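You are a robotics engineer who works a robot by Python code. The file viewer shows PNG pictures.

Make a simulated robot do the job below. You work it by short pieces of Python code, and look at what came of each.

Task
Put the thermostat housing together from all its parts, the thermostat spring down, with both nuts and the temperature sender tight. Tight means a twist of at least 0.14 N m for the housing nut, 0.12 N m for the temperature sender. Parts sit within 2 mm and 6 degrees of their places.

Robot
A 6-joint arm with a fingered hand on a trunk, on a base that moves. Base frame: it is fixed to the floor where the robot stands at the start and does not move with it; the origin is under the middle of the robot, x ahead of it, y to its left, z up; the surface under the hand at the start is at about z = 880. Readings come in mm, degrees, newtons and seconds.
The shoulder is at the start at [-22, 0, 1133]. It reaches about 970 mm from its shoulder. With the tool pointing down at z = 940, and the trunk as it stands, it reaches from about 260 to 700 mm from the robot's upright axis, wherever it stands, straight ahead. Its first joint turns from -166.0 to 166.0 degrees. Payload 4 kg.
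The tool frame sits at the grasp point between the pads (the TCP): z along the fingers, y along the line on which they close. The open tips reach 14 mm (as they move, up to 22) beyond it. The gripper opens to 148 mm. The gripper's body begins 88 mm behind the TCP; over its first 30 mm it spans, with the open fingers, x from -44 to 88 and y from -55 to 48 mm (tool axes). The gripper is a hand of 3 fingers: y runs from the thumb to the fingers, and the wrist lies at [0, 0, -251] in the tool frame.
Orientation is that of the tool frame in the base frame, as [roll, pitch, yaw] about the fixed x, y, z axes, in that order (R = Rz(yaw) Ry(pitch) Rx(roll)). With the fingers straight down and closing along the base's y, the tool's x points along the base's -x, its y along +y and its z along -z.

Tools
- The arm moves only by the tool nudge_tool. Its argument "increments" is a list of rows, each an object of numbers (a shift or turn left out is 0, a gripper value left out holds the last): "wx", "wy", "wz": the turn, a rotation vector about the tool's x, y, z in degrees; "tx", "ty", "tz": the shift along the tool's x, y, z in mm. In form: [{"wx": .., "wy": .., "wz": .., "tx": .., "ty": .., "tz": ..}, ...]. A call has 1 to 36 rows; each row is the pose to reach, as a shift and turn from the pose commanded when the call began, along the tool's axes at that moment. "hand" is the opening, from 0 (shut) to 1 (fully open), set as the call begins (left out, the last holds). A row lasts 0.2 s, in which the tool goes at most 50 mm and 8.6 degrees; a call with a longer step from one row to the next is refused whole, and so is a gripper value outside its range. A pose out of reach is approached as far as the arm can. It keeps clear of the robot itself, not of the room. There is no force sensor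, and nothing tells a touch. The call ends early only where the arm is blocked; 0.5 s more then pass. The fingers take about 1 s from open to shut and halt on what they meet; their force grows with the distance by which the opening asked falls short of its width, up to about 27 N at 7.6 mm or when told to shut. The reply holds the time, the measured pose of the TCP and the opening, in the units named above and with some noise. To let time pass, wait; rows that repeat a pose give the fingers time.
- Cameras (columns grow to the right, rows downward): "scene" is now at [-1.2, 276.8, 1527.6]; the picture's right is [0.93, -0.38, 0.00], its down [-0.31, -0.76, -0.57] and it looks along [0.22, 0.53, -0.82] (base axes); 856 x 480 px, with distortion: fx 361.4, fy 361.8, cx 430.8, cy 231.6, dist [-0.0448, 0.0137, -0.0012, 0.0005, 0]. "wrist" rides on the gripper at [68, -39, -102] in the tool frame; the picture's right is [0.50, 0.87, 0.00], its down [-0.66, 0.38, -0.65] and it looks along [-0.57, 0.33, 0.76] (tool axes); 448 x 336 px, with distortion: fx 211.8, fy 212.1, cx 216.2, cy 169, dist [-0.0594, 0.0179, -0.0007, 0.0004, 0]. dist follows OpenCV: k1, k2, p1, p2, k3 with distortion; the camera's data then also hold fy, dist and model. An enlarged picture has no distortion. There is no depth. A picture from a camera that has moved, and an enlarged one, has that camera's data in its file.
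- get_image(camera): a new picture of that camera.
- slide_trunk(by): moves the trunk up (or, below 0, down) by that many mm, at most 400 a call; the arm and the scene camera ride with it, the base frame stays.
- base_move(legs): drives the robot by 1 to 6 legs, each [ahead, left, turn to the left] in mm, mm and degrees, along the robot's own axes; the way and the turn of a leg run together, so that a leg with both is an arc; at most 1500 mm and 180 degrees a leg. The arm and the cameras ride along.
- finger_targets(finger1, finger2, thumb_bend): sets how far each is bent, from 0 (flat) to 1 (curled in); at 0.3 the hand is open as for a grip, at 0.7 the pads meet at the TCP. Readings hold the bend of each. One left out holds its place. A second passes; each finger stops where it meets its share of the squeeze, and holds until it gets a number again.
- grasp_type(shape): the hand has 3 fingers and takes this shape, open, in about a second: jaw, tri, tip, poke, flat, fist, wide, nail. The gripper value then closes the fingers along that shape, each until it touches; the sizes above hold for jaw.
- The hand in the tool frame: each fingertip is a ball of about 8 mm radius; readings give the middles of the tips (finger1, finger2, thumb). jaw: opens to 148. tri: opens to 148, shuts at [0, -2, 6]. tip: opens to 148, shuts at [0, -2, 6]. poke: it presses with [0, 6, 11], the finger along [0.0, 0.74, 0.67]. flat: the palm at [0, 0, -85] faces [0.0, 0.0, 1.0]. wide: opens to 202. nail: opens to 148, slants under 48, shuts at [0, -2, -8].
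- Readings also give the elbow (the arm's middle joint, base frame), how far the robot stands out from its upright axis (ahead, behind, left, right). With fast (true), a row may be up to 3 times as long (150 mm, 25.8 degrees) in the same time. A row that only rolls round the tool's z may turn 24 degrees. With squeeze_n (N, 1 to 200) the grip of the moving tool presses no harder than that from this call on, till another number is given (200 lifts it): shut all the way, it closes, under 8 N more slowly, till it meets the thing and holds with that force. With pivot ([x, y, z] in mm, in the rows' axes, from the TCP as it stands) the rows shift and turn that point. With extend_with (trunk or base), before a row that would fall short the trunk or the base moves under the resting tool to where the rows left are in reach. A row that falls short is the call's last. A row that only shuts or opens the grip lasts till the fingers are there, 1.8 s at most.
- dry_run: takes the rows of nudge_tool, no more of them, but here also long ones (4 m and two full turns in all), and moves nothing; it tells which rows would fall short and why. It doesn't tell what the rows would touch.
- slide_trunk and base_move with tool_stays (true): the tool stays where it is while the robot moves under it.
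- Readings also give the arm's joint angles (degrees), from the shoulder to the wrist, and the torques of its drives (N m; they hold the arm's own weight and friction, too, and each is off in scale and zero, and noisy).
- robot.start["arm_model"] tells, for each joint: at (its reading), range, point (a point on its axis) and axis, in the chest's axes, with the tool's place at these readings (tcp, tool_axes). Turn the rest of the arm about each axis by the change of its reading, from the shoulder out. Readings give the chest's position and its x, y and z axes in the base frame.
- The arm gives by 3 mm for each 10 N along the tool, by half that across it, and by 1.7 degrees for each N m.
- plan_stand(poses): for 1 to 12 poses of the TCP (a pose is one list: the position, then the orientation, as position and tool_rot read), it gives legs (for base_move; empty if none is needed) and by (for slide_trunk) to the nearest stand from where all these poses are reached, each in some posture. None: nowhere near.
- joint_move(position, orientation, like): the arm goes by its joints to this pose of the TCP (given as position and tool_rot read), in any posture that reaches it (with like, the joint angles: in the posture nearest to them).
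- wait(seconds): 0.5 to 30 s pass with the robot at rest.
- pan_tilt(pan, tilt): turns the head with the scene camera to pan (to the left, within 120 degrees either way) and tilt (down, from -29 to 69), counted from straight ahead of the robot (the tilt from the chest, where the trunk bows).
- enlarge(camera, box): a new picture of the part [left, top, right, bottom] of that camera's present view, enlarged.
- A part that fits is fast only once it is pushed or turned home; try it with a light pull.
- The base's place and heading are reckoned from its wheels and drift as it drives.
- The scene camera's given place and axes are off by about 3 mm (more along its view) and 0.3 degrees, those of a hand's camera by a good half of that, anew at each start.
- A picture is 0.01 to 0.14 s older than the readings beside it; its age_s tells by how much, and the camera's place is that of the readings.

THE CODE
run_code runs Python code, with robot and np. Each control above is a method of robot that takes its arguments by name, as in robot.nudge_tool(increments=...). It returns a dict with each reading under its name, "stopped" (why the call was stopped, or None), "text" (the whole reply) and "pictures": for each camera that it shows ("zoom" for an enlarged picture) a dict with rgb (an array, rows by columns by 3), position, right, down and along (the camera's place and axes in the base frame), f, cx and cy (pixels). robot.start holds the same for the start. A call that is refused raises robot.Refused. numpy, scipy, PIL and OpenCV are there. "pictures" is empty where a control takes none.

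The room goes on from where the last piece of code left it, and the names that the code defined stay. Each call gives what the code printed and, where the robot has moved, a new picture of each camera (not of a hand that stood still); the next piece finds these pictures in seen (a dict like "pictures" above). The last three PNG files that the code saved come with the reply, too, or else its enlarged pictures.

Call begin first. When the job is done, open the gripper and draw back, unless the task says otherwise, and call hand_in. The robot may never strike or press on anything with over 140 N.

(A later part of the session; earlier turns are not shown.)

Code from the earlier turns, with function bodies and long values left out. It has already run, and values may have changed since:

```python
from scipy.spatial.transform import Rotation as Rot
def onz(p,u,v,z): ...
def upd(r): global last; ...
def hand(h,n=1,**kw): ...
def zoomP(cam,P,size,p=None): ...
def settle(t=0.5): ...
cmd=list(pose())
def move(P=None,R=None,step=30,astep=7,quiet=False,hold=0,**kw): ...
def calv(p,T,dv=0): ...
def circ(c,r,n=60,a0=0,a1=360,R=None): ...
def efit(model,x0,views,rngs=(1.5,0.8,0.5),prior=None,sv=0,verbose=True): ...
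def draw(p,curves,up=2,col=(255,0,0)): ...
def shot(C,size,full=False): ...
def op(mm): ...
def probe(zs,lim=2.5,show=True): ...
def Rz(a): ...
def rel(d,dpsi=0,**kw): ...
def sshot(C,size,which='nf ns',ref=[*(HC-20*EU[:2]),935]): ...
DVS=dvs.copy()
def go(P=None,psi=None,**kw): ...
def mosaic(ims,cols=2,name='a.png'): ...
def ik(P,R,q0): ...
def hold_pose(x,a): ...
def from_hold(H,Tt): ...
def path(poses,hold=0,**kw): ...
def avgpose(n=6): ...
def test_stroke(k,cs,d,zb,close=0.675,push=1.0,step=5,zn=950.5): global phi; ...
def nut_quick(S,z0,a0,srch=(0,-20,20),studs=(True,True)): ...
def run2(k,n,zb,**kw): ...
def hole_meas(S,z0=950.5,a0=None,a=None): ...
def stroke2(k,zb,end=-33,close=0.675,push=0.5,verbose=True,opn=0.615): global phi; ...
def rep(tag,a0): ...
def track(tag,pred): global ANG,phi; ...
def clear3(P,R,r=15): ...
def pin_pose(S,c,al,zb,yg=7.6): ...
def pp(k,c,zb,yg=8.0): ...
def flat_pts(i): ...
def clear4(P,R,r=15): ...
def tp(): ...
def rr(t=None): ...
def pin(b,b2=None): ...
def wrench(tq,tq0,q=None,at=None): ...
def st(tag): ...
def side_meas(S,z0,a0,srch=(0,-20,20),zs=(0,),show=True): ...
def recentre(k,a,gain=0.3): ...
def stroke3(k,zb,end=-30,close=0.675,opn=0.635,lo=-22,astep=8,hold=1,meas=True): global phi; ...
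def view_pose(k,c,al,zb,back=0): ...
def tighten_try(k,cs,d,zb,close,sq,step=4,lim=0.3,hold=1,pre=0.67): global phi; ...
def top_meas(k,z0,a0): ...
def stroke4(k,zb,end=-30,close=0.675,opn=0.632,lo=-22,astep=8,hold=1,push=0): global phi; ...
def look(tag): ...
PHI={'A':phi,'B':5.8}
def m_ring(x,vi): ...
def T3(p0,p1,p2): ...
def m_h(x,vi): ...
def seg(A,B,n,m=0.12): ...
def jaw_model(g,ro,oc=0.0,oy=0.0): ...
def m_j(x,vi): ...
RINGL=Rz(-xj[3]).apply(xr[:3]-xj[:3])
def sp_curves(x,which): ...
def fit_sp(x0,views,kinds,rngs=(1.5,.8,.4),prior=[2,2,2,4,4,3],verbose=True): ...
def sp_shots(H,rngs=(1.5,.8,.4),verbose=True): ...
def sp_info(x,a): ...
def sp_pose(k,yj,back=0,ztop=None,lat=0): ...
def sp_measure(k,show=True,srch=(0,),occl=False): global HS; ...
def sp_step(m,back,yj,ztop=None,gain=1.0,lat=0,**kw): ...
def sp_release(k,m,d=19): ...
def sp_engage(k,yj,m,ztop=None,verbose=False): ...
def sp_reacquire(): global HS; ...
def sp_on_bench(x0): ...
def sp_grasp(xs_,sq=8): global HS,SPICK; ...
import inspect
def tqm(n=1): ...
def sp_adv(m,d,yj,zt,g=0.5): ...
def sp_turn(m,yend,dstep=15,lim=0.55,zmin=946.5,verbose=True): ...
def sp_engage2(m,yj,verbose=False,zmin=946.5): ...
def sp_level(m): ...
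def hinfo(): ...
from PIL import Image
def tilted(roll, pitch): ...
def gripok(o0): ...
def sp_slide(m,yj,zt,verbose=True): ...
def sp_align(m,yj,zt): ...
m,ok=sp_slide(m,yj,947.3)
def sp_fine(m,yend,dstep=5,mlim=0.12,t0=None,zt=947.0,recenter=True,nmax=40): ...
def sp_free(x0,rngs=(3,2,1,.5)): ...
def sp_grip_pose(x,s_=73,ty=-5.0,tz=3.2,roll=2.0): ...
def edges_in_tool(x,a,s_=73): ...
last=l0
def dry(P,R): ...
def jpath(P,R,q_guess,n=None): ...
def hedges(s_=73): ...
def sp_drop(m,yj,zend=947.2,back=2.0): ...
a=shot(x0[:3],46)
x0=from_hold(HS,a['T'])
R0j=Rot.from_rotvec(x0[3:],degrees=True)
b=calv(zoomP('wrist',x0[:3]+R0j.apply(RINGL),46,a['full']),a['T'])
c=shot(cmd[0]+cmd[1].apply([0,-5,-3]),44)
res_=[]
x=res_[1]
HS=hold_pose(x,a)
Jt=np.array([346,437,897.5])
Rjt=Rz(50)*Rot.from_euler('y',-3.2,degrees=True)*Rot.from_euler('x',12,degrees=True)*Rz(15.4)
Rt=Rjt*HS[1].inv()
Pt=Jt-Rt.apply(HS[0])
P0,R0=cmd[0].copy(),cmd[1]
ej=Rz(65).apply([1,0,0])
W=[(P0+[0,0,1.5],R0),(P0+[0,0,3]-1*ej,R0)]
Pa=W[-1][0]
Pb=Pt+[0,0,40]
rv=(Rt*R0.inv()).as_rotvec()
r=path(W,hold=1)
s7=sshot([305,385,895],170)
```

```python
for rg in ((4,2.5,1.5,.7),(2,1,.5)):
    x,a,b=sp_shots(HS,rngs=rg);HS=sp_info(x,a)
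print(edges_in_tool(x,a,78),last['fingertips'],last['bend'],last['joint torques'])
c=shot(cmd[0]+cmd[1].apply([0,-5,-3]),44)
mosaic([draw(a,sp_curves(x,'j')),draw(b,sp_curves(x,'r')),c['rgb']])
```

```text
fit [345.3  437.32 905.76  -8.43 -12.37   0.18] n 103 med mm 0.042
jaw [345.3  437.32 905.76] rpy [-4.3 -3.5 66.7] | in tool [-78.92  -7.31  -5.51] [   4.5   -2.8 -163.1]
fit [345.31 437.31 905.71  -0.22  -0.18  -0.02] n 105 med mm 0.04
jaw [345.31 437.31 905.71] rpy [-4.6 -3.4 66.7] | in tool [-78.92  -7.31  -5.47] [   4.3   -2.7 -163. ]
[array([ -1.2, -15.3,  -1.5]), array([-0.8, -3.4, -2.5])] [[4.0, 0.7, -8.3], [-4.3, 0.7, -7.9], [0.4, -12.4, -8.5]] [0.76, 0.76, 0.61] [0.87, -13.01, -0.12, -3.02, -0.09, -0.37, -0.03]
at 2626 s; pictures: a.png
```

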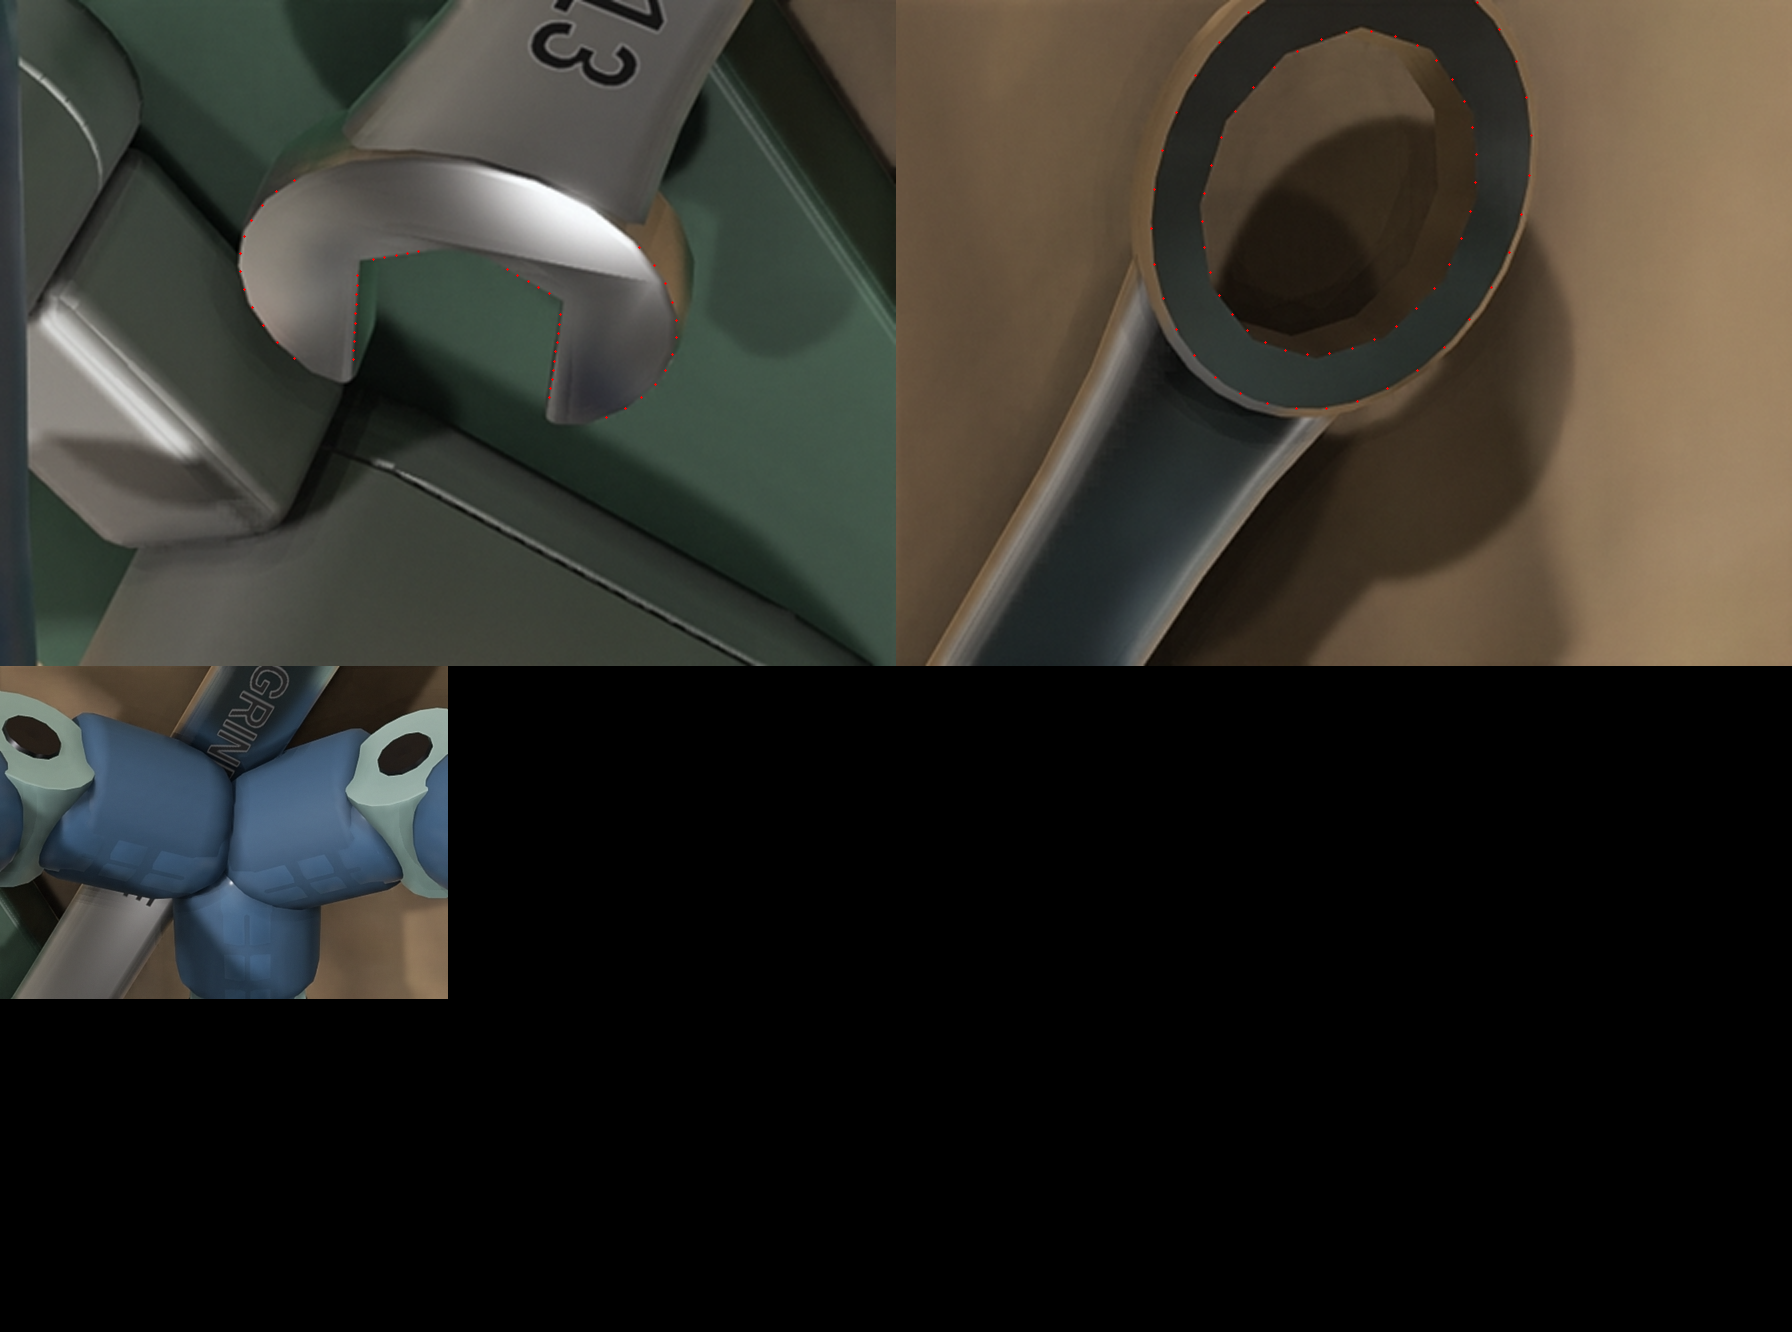

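```python
def chk(tag):
    global HS,x
    x,a,b=sp_shots(HS,rngs=(3,1.5,.8,.4),verbose=False);print(tag,end=' ');HS=sp_info(x,a);print('    ',last['opening'],last['fingertips'],last['joint torques']);return x
upd(robot.nudge_tool(increments=[dict(ty=1.5*np.sin(j*np.pi/3),tz=-1.0*np.sin(j*np.pi/3)) for j in range(1,31)]));chk('shaken')
def hturn(x,deg):
    Rh=Rot.from_rotvec(x[3:],degrees=True)*Rz(-15.4);D=Rot.from_rotvec(Rh.apply([1,0,0])*deg,degrees=True);C=x[:3]+Rh.apply([0,0,-2.6])
    return move(C+D.apply(cmd[0]-C),D*cmd[1],astep=2,quiet=True,hold=2)
hturn(x,4);chk('level')
for dz in (-5,-3,-2,-1.5,-1):
    rel([0,0,dz],step=2,quiet=True,hold=2);chk('down %g'%cmd[0][2])
    if x[2]<894.6: break
```

```text
shaken jaw [345.72 437.44 905.36] rpy [-4.7 -3.4 66.7] | in tool [-78.92  -7.28  -5.37] [   4.1   -2.6 -163. ]
     0.6 [[4.0, 0.7, -8.3], [-4.3, 0.7, -7.9], [0.4, -12.4, -8.5]] [0.53, -13.91, -0.07, -2.61, -0.15, -0.36, 0.03]
level jaw [345.27 436.84 905.85] rpy [-1.1 -4.5 66.8] | in tool [-78.91  -7.37  -5.25] [   3.9   -2.5 -163.1]
     0.6 [[4.0, 0.7, -8.3], [-4.3, 0.7, -7.9], [0.4, -12.4, -8.5]] [0.95, -13.58, 0.03, -2.92, -0.11, -0.28, 0.01]
down 891.26 jaw [345.27 437.3  900.71] rpy [-1.1 -4.4 66.9] | in tool [-78.91  -7.33  -5.22] [   3.9   -2.4 -163.1]
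     0.6 [[4.0, 0.7, -8.3], [-4.3, 0.7, -7.9], [0.4, -12.4, -8.5]] [0.86, -13.75, -0.21, -2.77, -0.04, -0.32, -0.05]
down 888.26 jaw [345.48 436.59 897.08] rpy [-0.9 -4.5 66.8] | in tool [-78.91  -7.36  -5.24] [   4.1   -2.5 -163.1]
     0.6 [[4.0, 0.7, -8.3], [-4.3, 0.7, -7.9], [0.4, -12.4, -8.5]] [0.73, -13.9, -0.07, -3.02, -0.03, -0.23, -0.03]
down 886.26 jaw [345.85 436.72 895.29] rpy [-1.3 -3.7 66.7] | in tool [-78.94  -7.34  -4.44] [   3.7   -1.7 -163.1]
     0.7 [[4.0, 0.7, -8.3], [-4.3, 0.7, -7.9], [0.4, -12.4, -8.5]] [0.67, -13.54, -0.07, -2.51, -0.08, -0.18, 0.0]
down 884.76 jaw [345.93 436.63 894.83] rpy [-1.6 -3.7 66.6] | in tool [-78.96  -7.49  -4.63] [   3.6   -1.7 -163.1]
     1.1 [[4.0, 0.7, -8.3], [-4.3, 0.7, -7.9], [-0.4, -12.2, -9.5]] [0.94, -12.2, -0.02, -1.7, -0.13, -0.15, 0.0]
down 883.76 jaw [345.89 436.63 894.59] rpy [-1.5 -3.7 66.7] | in tool [-78.97  -7.48  -4.7 ] [   3.6   -1.7 -163.1]
     1.1 [[4.0, 0.7, -8.3], [-4.3, 0.7, -7.9], [-0.4, -12.2, -9.5]] [0.82, -11.67, 0.06, -1.77, -0.09, -0.05, -0.01]
at 2637 s; pictures: scene, wrist, 4914_zoom.png, 4917_zoom.png, 4918_zoom.png
```

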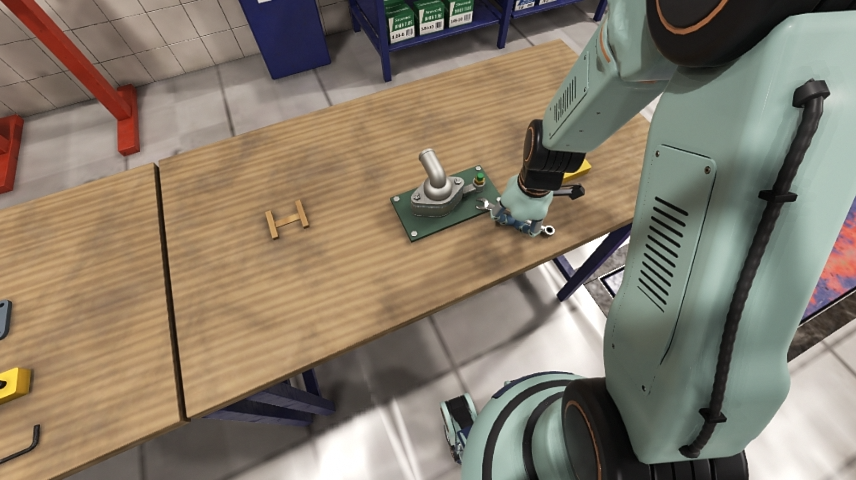

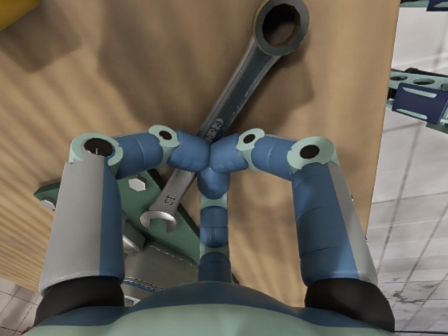

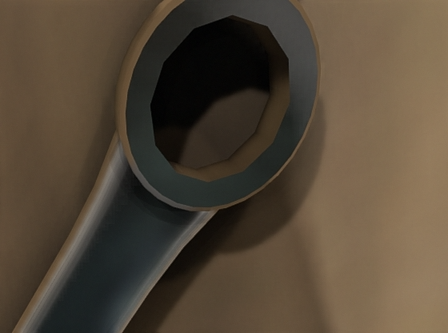

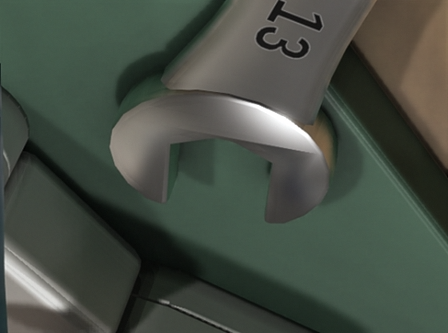

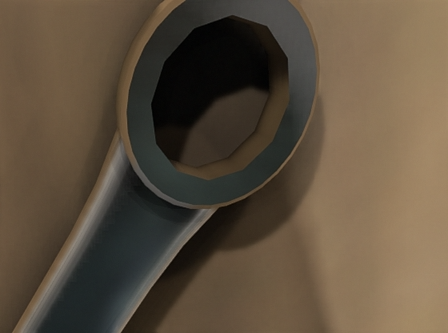

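```python
ey=Rz(51).apply([0,1,0]);ex=Rz(51).apply([1,0,0])
rel(ey*4,step=1.5,quiet=True,hold=2);chk('side +')
rel(ex*3,step=1.5,quiet=True,hold=2);chk('ahead')
rel([0,0,2],quiet=True,hold=1);x=chk('ease')
hturn(x,-5);chk('rolled -5');hturn(x,5);chk('back')
rel([0,0,7],step=2,quiet=True,hold=2);chk('lifted')
```

```text
side + jaw [343.22 439.14 894.67] rpy [-1.6 -3.5 67.5] | in tool [-79.15  -7.29  -5.22] [   3.5   -1.7 -162.1]
     1.6 [[3.3, 0.3, -8.2], [-4.4, -0.4, -8.3], [-0.4, -12.2, -9.5]] [0.15, -10.81, -0.1, -0.35, 0.03, 0.6, -0.02]
ahead jaw [343.52 441.91 895.35] rpy [-1.1 -3.7 67.8] | in tool [-79.1   -6.99  -5.3 ] [   4.1   -1.9 -162.1]
     1.6 [[3.3, 0.3, -8.2], [-3.9, 0.6, -7.9], [0.3, -11.2, -10.0]] [0.19, -11.49, -0.09, -1.81, 0.02, -0.05, -0.05]
ease jaw [343.5  442.33 896.02] rpy [-1.8 -3.6 67.9] | in tool [-79.08  -6.98  -5.06] [   3.2   -1.7 -162. ]
     1.0 [[3.5, 1.1, -8.7], [-3.9, 0.6, -7.9], [0.3, -11.2, -10.0]] [0.06, -12.89, -0.09, -3.01, 0.06, -0.08, -0.09]
rolled -5 jaw [344.4  442.09 894.94] rpy [-2.8 -3.3 67.7] | in tool [-79.08  -7.01  -5.09] [   6.8   -2.8 -162.1]
     0.9 [[3.5, 1.1, -8.7], [-3.9, 0.6, -7.9], [0.3, -11.2, -10.0]] [0.72, -12.82, -0.01, -1.97, -0.15, -0.35, -0.01]
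back jaw [343.91 441.55 895.53] rpy [-0.6 -3.9 67.7] | in tool [-79.07  -6.86  -5.  ] [   4.2   -2.1 -162. ]
     1.2 [[4.5, 0.6, -8.7], [-3.9, 0.6, -7.9], [0.3, -11.2, -10.0]] [0.84, -13.32, 0.01, -2.68, 0.01, -0.01, -0.04]
lifted jaw [343.81 441.87 902.85] rpy [-0.6 -4.8 68.2] | in tool [-79.    -6.41  -6.13] [   4.3   -3.  -161.6]
     1.1 [[4.5, 0.6, -8.7], [-3.9, 0.6, -7.9], [0.3, -11.2, -10.0]] [0.75, -13.62, 0.06, -2.94, -0.05, -0.19, -0.01]
at 2643 s; pictures: scene, wrist, 4939_zoom.png, 4942_zoom.png, 4943_zoom.png
```

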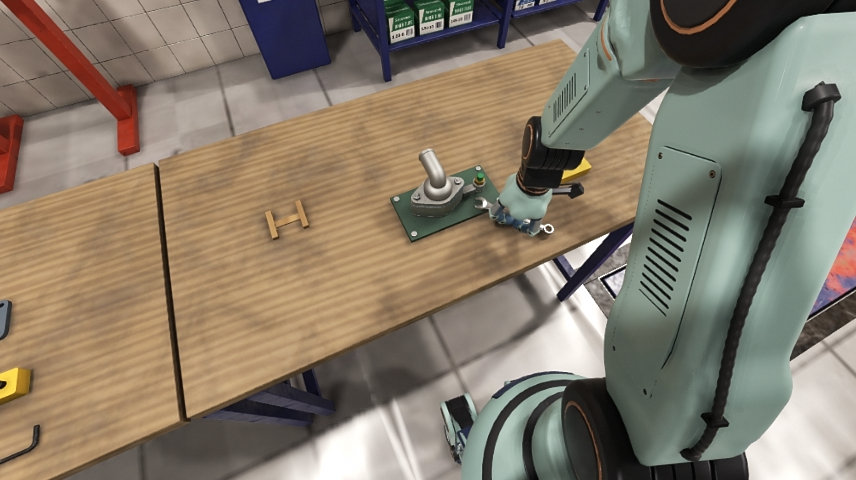

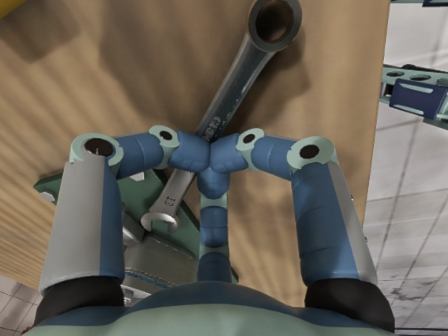

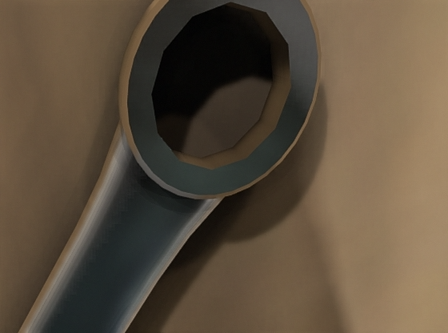

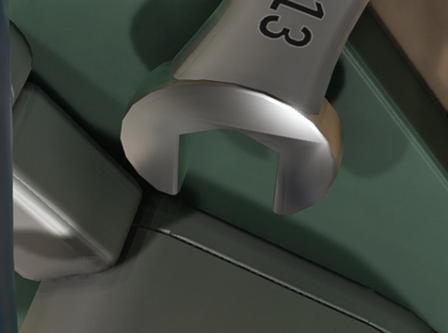

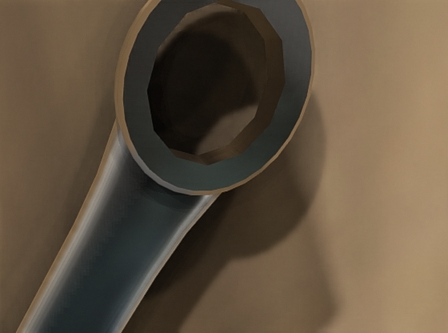

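```python
src_=inspect.getsource(sp_measure)
src_=src_.replace("HS=hold_pose(x,a)\n","HS=hold_pose(x,a)\n    nin=0\n    for P,Tn,pol,mode in sp_curves(x,'r'):\n        e,nr,ok,s_=find_edges(b,P,Tn,0.6,pol,mode);nin+=((np.abs(((proj(b,P)-e)*nr).sum(1)/s_)<0.2)&ok).sum()\n    assert nin>=28,('spanner not where expected',nin)\n").replace("return dict(x=xt,","return dict(nin=nin,x=xt,")
exec(src_)
def gripok(o0): assert abs(last['opening']-o0)<3.0,('grip changed',last['opening'])
rel(-ex*5+[0,0,25],step=8,quiet=True)
P,R=sp_pose('A',65,45,ztop=948);move(P,R,step=10,quiet=True,hold=1);chk('up')
P,R=sp_pose('A',65,23,ztop=948);move(P,R,step=6,hold=2)
m=sp_measure('A',srch=(0,-10,10));print(m['nin']);hinfo()
mosaic([m['im']])
```

```text
up jaw [359.56 438.91 947.9 ] rpy [ 0.1 -0.2 65. ] | in tool [-79.02  -6.47  -6.18] [   4.5   -3.1 -161.7]
     1.1 [[4.5, 0.6, -8.7], [-3.9, 0.6, -7.9], [0.3, -11.2, -10.0]] [0.75, -13.22, -0.06, -3.74, -0.17, -0.23, -0.05]
t 2646.9 pos [312.2, 405.5, 942.3] rot [-175.0, -1.3, -133.3] err [ 2.18 -0.77 -1.05] [0.31 0.02 0.22] open 1.1 stop None []
jaw along,lat,z [-23.37  -1.13 947.03] rpy [ 0.3 -0.3 65.2] | nut 34.8 947.04 mis 0.5 sc 23 35 dv [0.23 0.03 0.03] hold [-79.   -6.4  -6.1]
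45
hold [-79.   -6.4  -6.1] [   4.7   -3.2 -161.6] [[4.5, 0.6, -8.7], [-3.9, 0.6, -7.9], [0.3, -11.2, -10.0]] 1.1 2646.9
at 2647 s; pictures: scene, wrist, a.png
```

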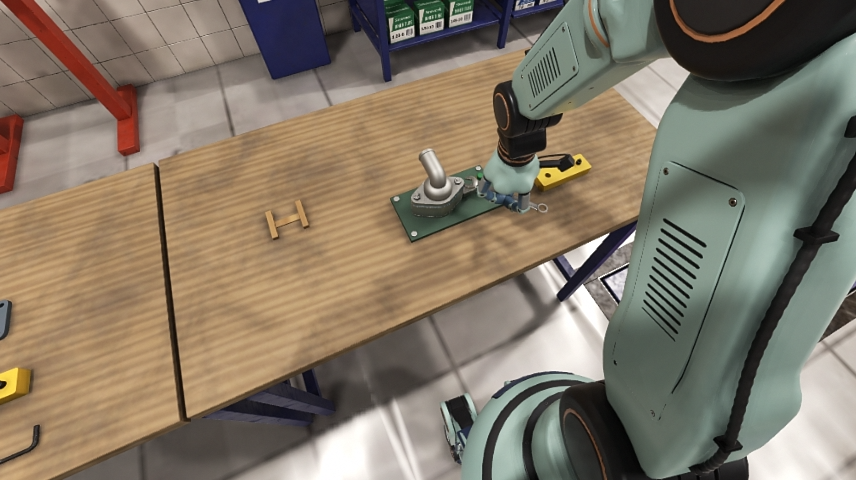

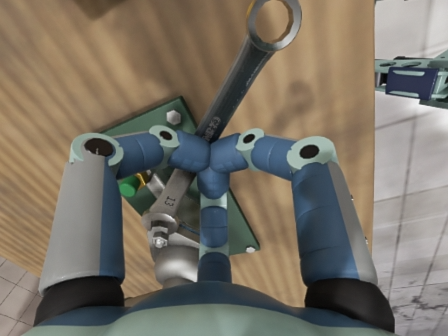

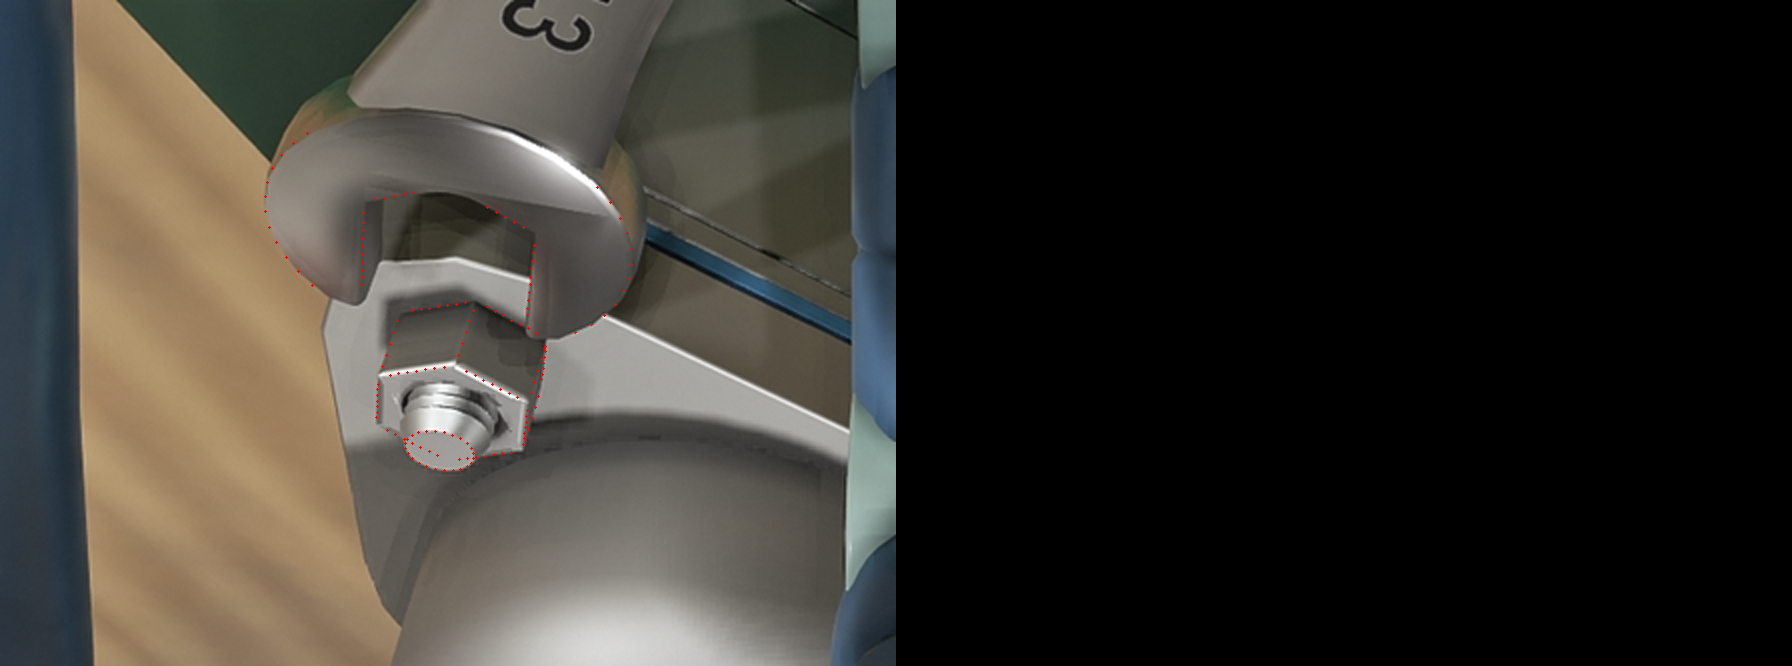

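```python
PHI['A']=34.8
m,yj=sp_align(m,64.8,947.4);print(yj)
m,ok=sp_slide(m,yj,947.3);print(ok);hinfo()
mosaic([m['im']])
```

```text
jaw along,lat,z [-23.37  -1.04 947.5 ] rpy [ 0.4 -0.3 64.7] | nut 34.8 947.05 mis -0.0 sc 23 34 dv [ 0.92 -0.09  0.06] hold [-79.   -6.4  -6.1]
jaw along,lat,z [-17.56  -0.02 947.24] rpy [ 0.2 -0.2 64.8] | nut 35.4 947.07 mis -0.6 sc 23 27 dv [ 0.93 -0.28  0.01] hold [-79.   -6.4  -6.2]
jaw along,lat,z [-15.6    0.44 946.97] rpy [ 0.3 -0.3 64.7] | nut 34.8 947.07 mis -0.1 sc 22 32 dv [0.49 0.   0.05] hold [-79.   -6.4  -6.2]
jaw along,lat,z [-14.38   0.64 947.62] rpy [ 0.1 -0.3 64.8] | nut 34.7 947.01 mis 0.0 sc 23 31 dv [0.79 0.04 0.09] hold [-79.   -6.3  -6.2]
64.77793978154463
Traceback (most recent call last):
  File "code228", line 3, in <module>
    m,ok=sp_slide(m,yj,947.3);print(ok);hinfo()
         ~~~~~~~~^^^^^^^^^^^^
  File "code200", line 9, in sp_slide
    sp_adv(m,d,yj,zt);dt=np.array(last['joint torques'])-t0;gripok(o0);m=sp_measure(k,show=False)
                                                                         ~~~~~~~~~~^^^^^^^^^^^^^^
AssertionError: ('spanner not where expected', np.int64(1))
at 2651 s; pictures: scene, wrist, 4983_zoom.png, 4984_zoom.png, 4985_zoom.png
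```

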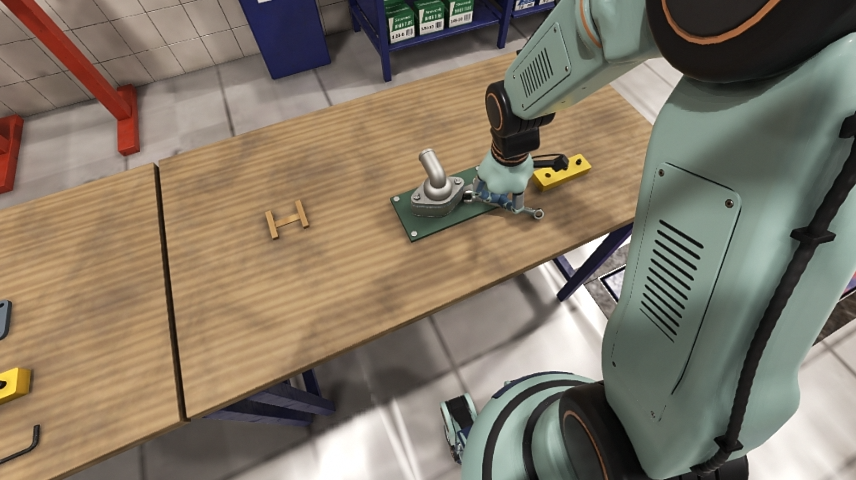

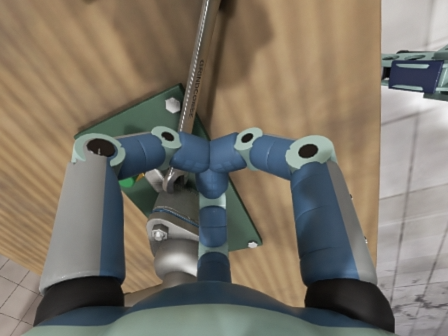

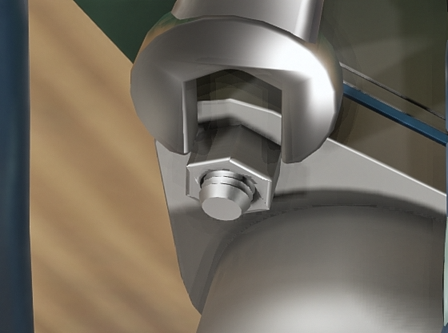

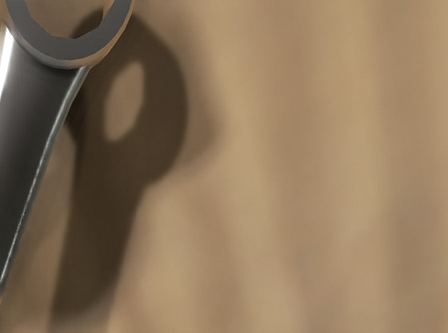

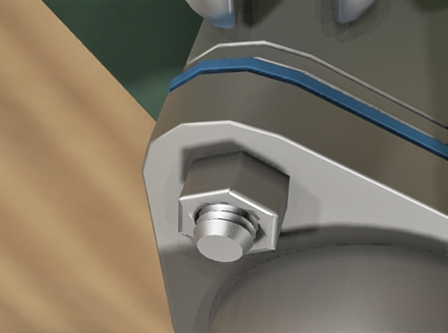

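```python
rel([-5,-5,30],step=10,quiet=True);go([325,360,985],228,step=20,quiet=True)
upd(robot.grasp_type(shape='jaw'));hand(op(40),6,squeeze_n=12);settle()
a1=shot([325,400,900],190);s1=sshot([325,400,900],160)
Image.fromarray(s1['rgb']).save('z1.png');Image.fromarray(a1['rgb']).resize((896,666)).save('z2.png');print(s1['rgb'].shape,a1['rgb'].shape)
```

```text
(479, 856, 3) (333, 448, 3)
at 2659 s; pictures: scene, wrist, z1.png, z2.png
```

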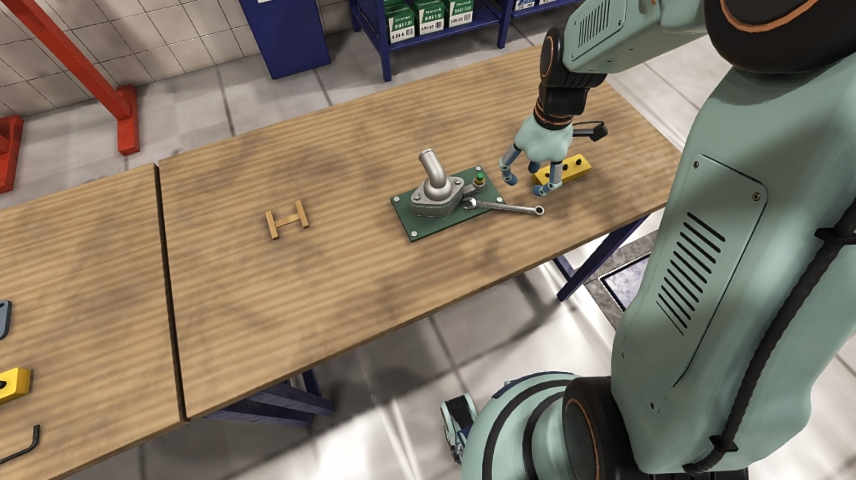

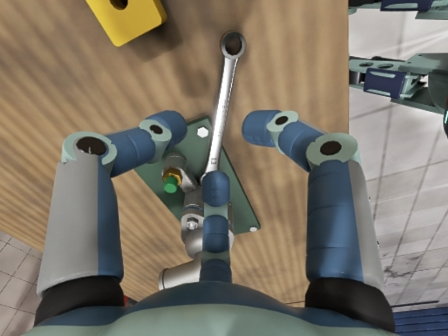

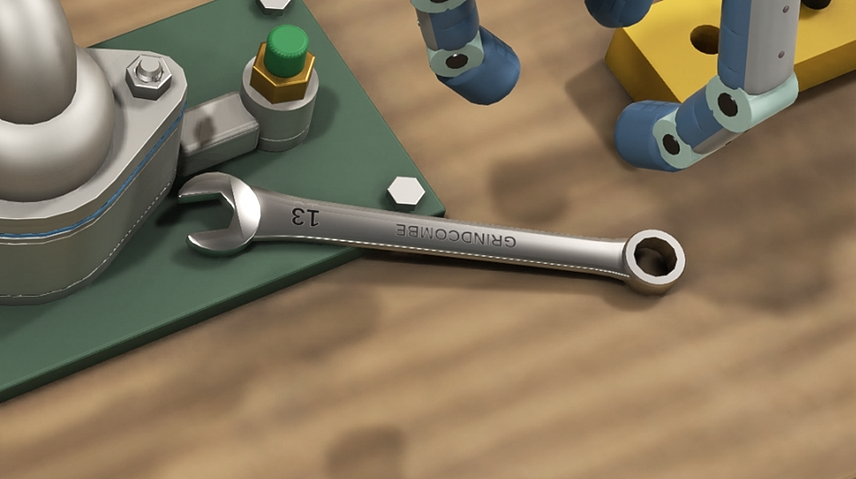

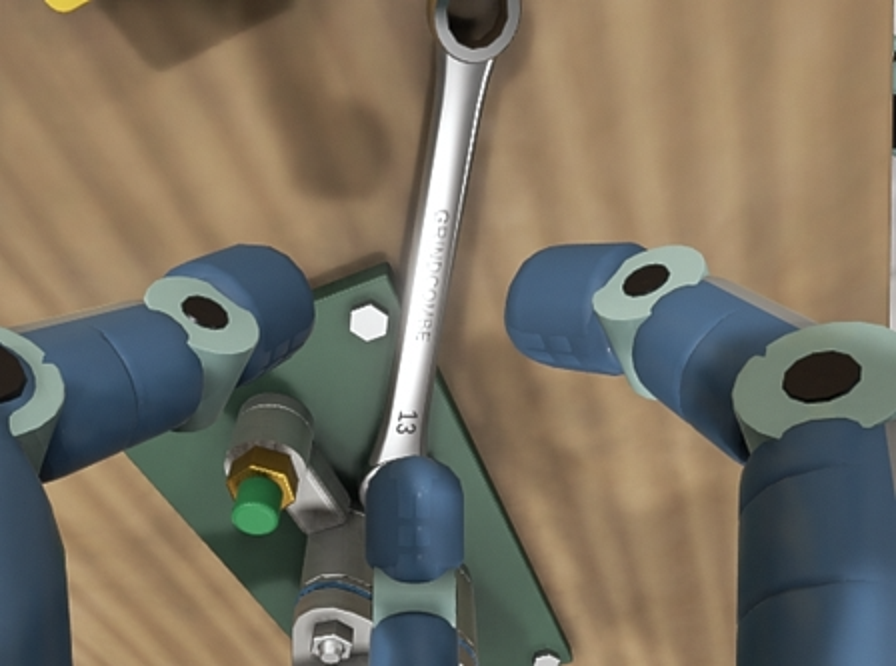

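```python
rc=onz(s1,655,253,889.6);js=onz(s1,212,211,896);v=js-rc;hd=np.degrees(np.arctan2(v[1],v[0]));print(rc,js,np.linalg.norm(v),hd)
R0j=Rz(hd)*Rot.from_euler('y',-4,degrees=True)*Rz(15.4);x0=np.r_[rc-R0j.apply(RINGL),R0j.as_rotvec(degrees=True)]
def sp_scene(x0,rngs=(3,2,1,.5),prior=[3,3,1,2,2,3],verbose=True):
    R_=Rot.from_rotvec(x0[3:],degrees=True);rc=x0[:3]+R_.apply(RINGL)
    j=sshot(x0[:3],46);p=robot.get_image(camera='scene')['pictures']['scene'];b=zoomP('scene',rc,40,p);b['position']=b['position']+DVS+j['d']
    x=fit_sp(x0,[j,b],'jr',rngs=rngs,prior=prior,verbose=verbose);R_=Rot.from_rotvec(x[3:],degrees=True)
    print(x[:3].round(2),R_.as_euler('xyz',degrees=True).round(1),'ring',(x[:3]+R_.apply(RINGL)).round(1));return x,j,b
xs_,j,b=sp_scene(x0)
mosaic([draw(j,sp_curves(xs_,'j')),draw(b,sp_curves(xs_,'r'))])
```

```text
[303.23 320.86 889.6 ] [352.93 462.33 896.  ] 150.0869131776379 70.64358554743411
fit [352.8  462.13 895.98  -2.19  -8.36  -0.39] n 120 med mm 0.062
[352.8  462.13 895.98] [-9.6 -2.2 86.1] ring [303.  320.3 887.7]
at 2659 s; pictures: a.png
```

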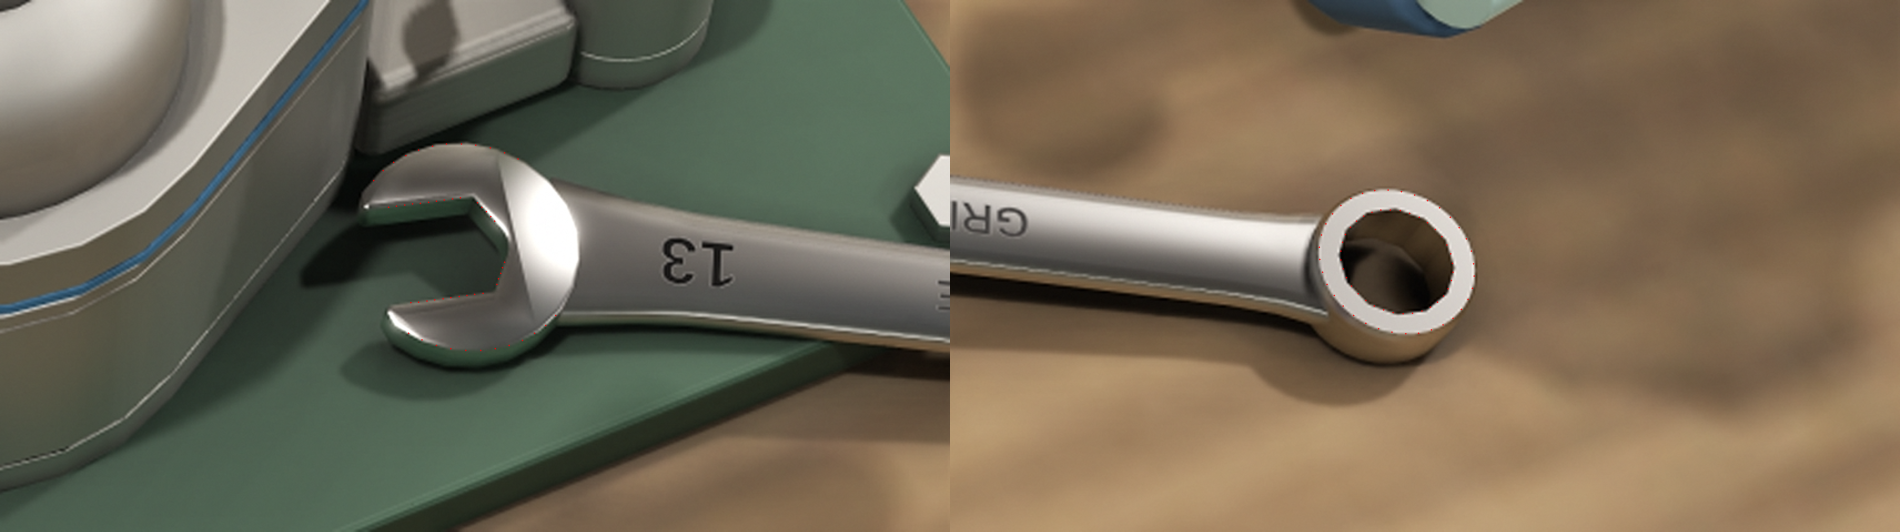

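```python
rc=np.array([303.1,320.6,885]);psi=160.7
upd(robot.grasp_type(shape='nail'));hand(op(38),6,squeeze_n=14)
print(ik(np.array([303.1,320.6,880]),Rz(psi)*Rot.from_euler('x',180,degrees=True),last['joint angles'])[0].round(1))
go([303.1,320.6,950],psi,step=20,quiet=True);go([303.1,320.6,900],psi,step=15,hold=2)
a=shot(rc,40);y,_=efit(lambda y,vi:[(*circ(np.r_[y[:2],889.5],10.9,36),0,'g'),(*circ(np.r_[y[:2],889.5],7.28,36),0,'g')],rc[:2],[a],rngs=(3,2,1,.5),prior=[3,3]);d=cmd[0]-a['T'][0];print(y,d)
im=draw(a,[circ(np.r_[y[:2],889.5],10.9,36)])
go([y[0]+d[0]*0.5+0.2,y[1]+d[1]*0.5+0.5,892],psi,step=10,quiet=True,hold=1)
o=probe([884,882,881.2,880.4,879.6,878.8,878],lim=0.8);rel([0,0,0.5],quiet=True,hold=1)
r=hand(0,10,squeeze_n=14);print(r['opening'],r['fingertips'])
rel([0,0,14],step=3,hold=2,quiet=True);print(last['opening'],last['fingertips'])
s7=sshot([325,400,900],170);mosaic([im,s7['rgb']])
```

```text
[ 19.2  26.9   0.  120.2   5.3  26.2 -94. ]
t 2666.8 pos [304.3, 319.3, 898.9] rot [-180.0, 0.1, 160.9] err [ 1.2 -1.3 -1.1] [-0.03 -0.09  0.2 ] open 38.7 stop None []
fit [302.46 321.17] n 55 med mm 0.163
[302.46 321.17] [-0.8   1.36  1.01]
884 [302.4, 321.1, 883.7] -0.3 [-14.87  -3.52  -0.13  -0.02] [-7.9 -7.9 -8.5] 38.7
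882 [303.3, 321.7, 880.5] -1.5 [-15.46  -3.38  -0.1   -0.03] [-7.9 -7.9 -8.5] 38.7
881.2 [303.4, 321.8, 880.1] -1.1 [-15.34  -3.02  -0.1   -0.05] [-7.9 -7.9 -8.5] 38.7
880.4 [303.5, 321.7, 879.8] -0.6 [-14.9   -2.5   -0.04   0.02] [-8.9 -7.9 -8.5] 38.8
879.6 [303.5, 321.7, 879.7] 0.1 [-14.54  -2.55   0.07  -0.03] [-8.9 -7.9 -8.5] 38.8
878.8 [303.4, 321.8, 879.9] 1.1 [-13.18  -2.18  -0.04  -0.07] [-8.1 -7.9 -8.5] 38.4
19.1 [[14.3, 8.0, -10.3], [-11.9, 6.3, -9.7], [0.6, -16.9, -9.6]]
19.2 [[13.7, 8.7, -8.8], [-12.4, 7.2, -9.0], [-0.1, -17.8, -10.2]]
at 2675 s; pictures: scene, wrist, a.png
```

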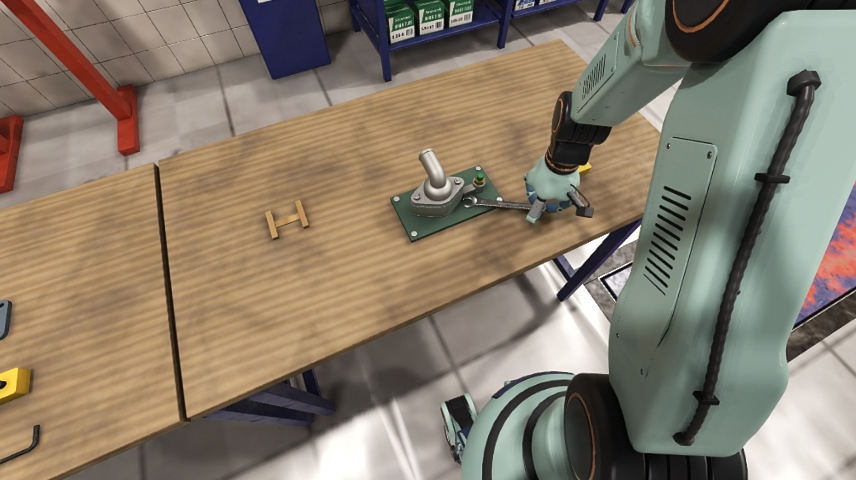

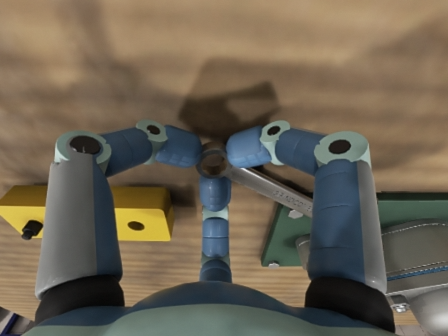

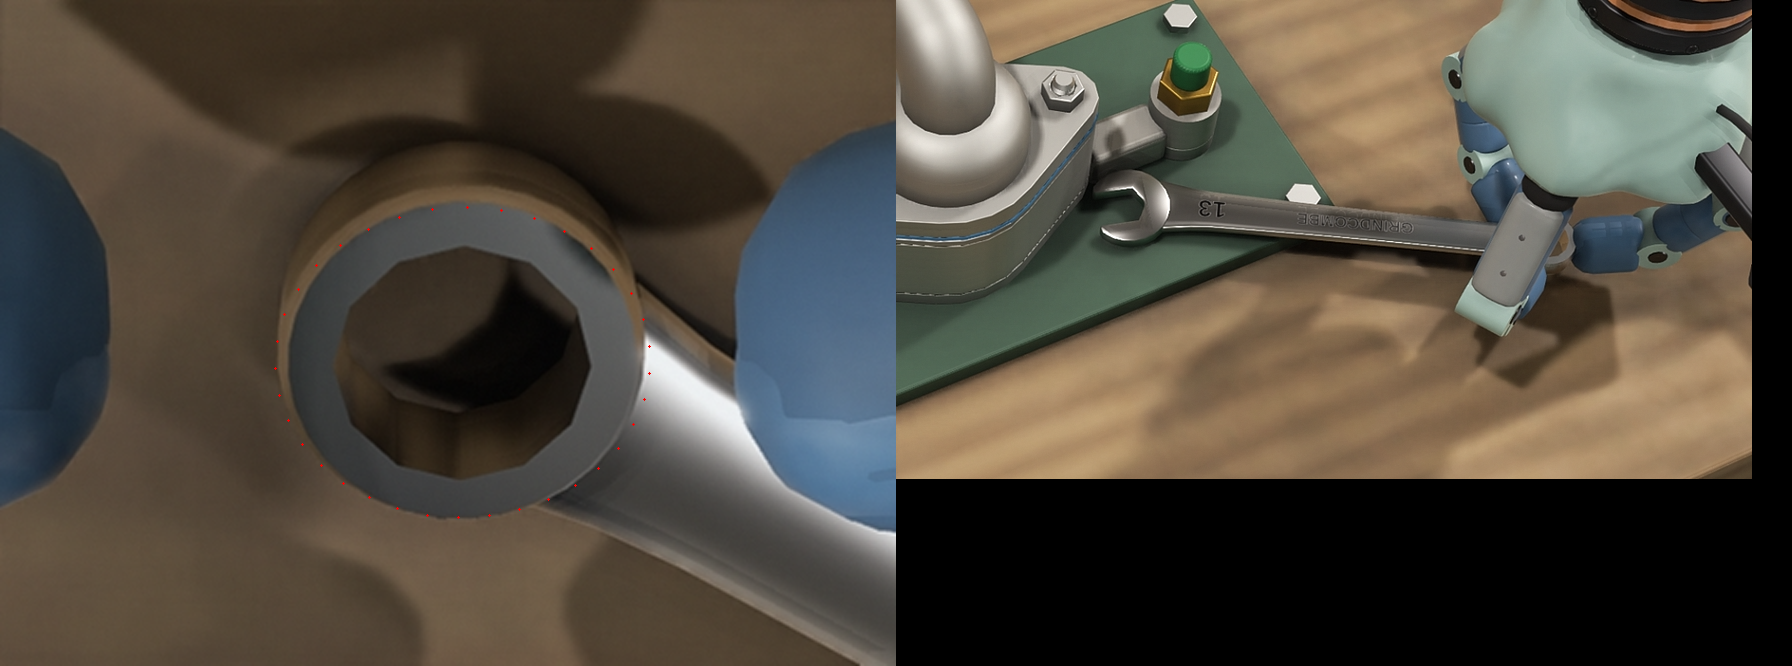

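```python
ims=[sshot(xs_[:3],50)['rgb']]
rel([0,0,10],step=2.5,hold=2,quiet=True);print(last['opening'],last['fingertips']);ims.append(sshot(xs_[:3],50)['rgb'])
ims.append(shot(cmd[0]+[0,0,5],44)['rgb'])
mosaic([np.array(Image.fromarray(i).resize((856,int(856*i.shape[0]/i.shape[1])))) for i in ims])
```

```text
19.2 [[13.7, 8.7, -8.8], [-11.4, 6.8, -9.9], [-0.1, -17.8, -10.2]]
at 2677 s; pictures: scene, wrist, a.png
```

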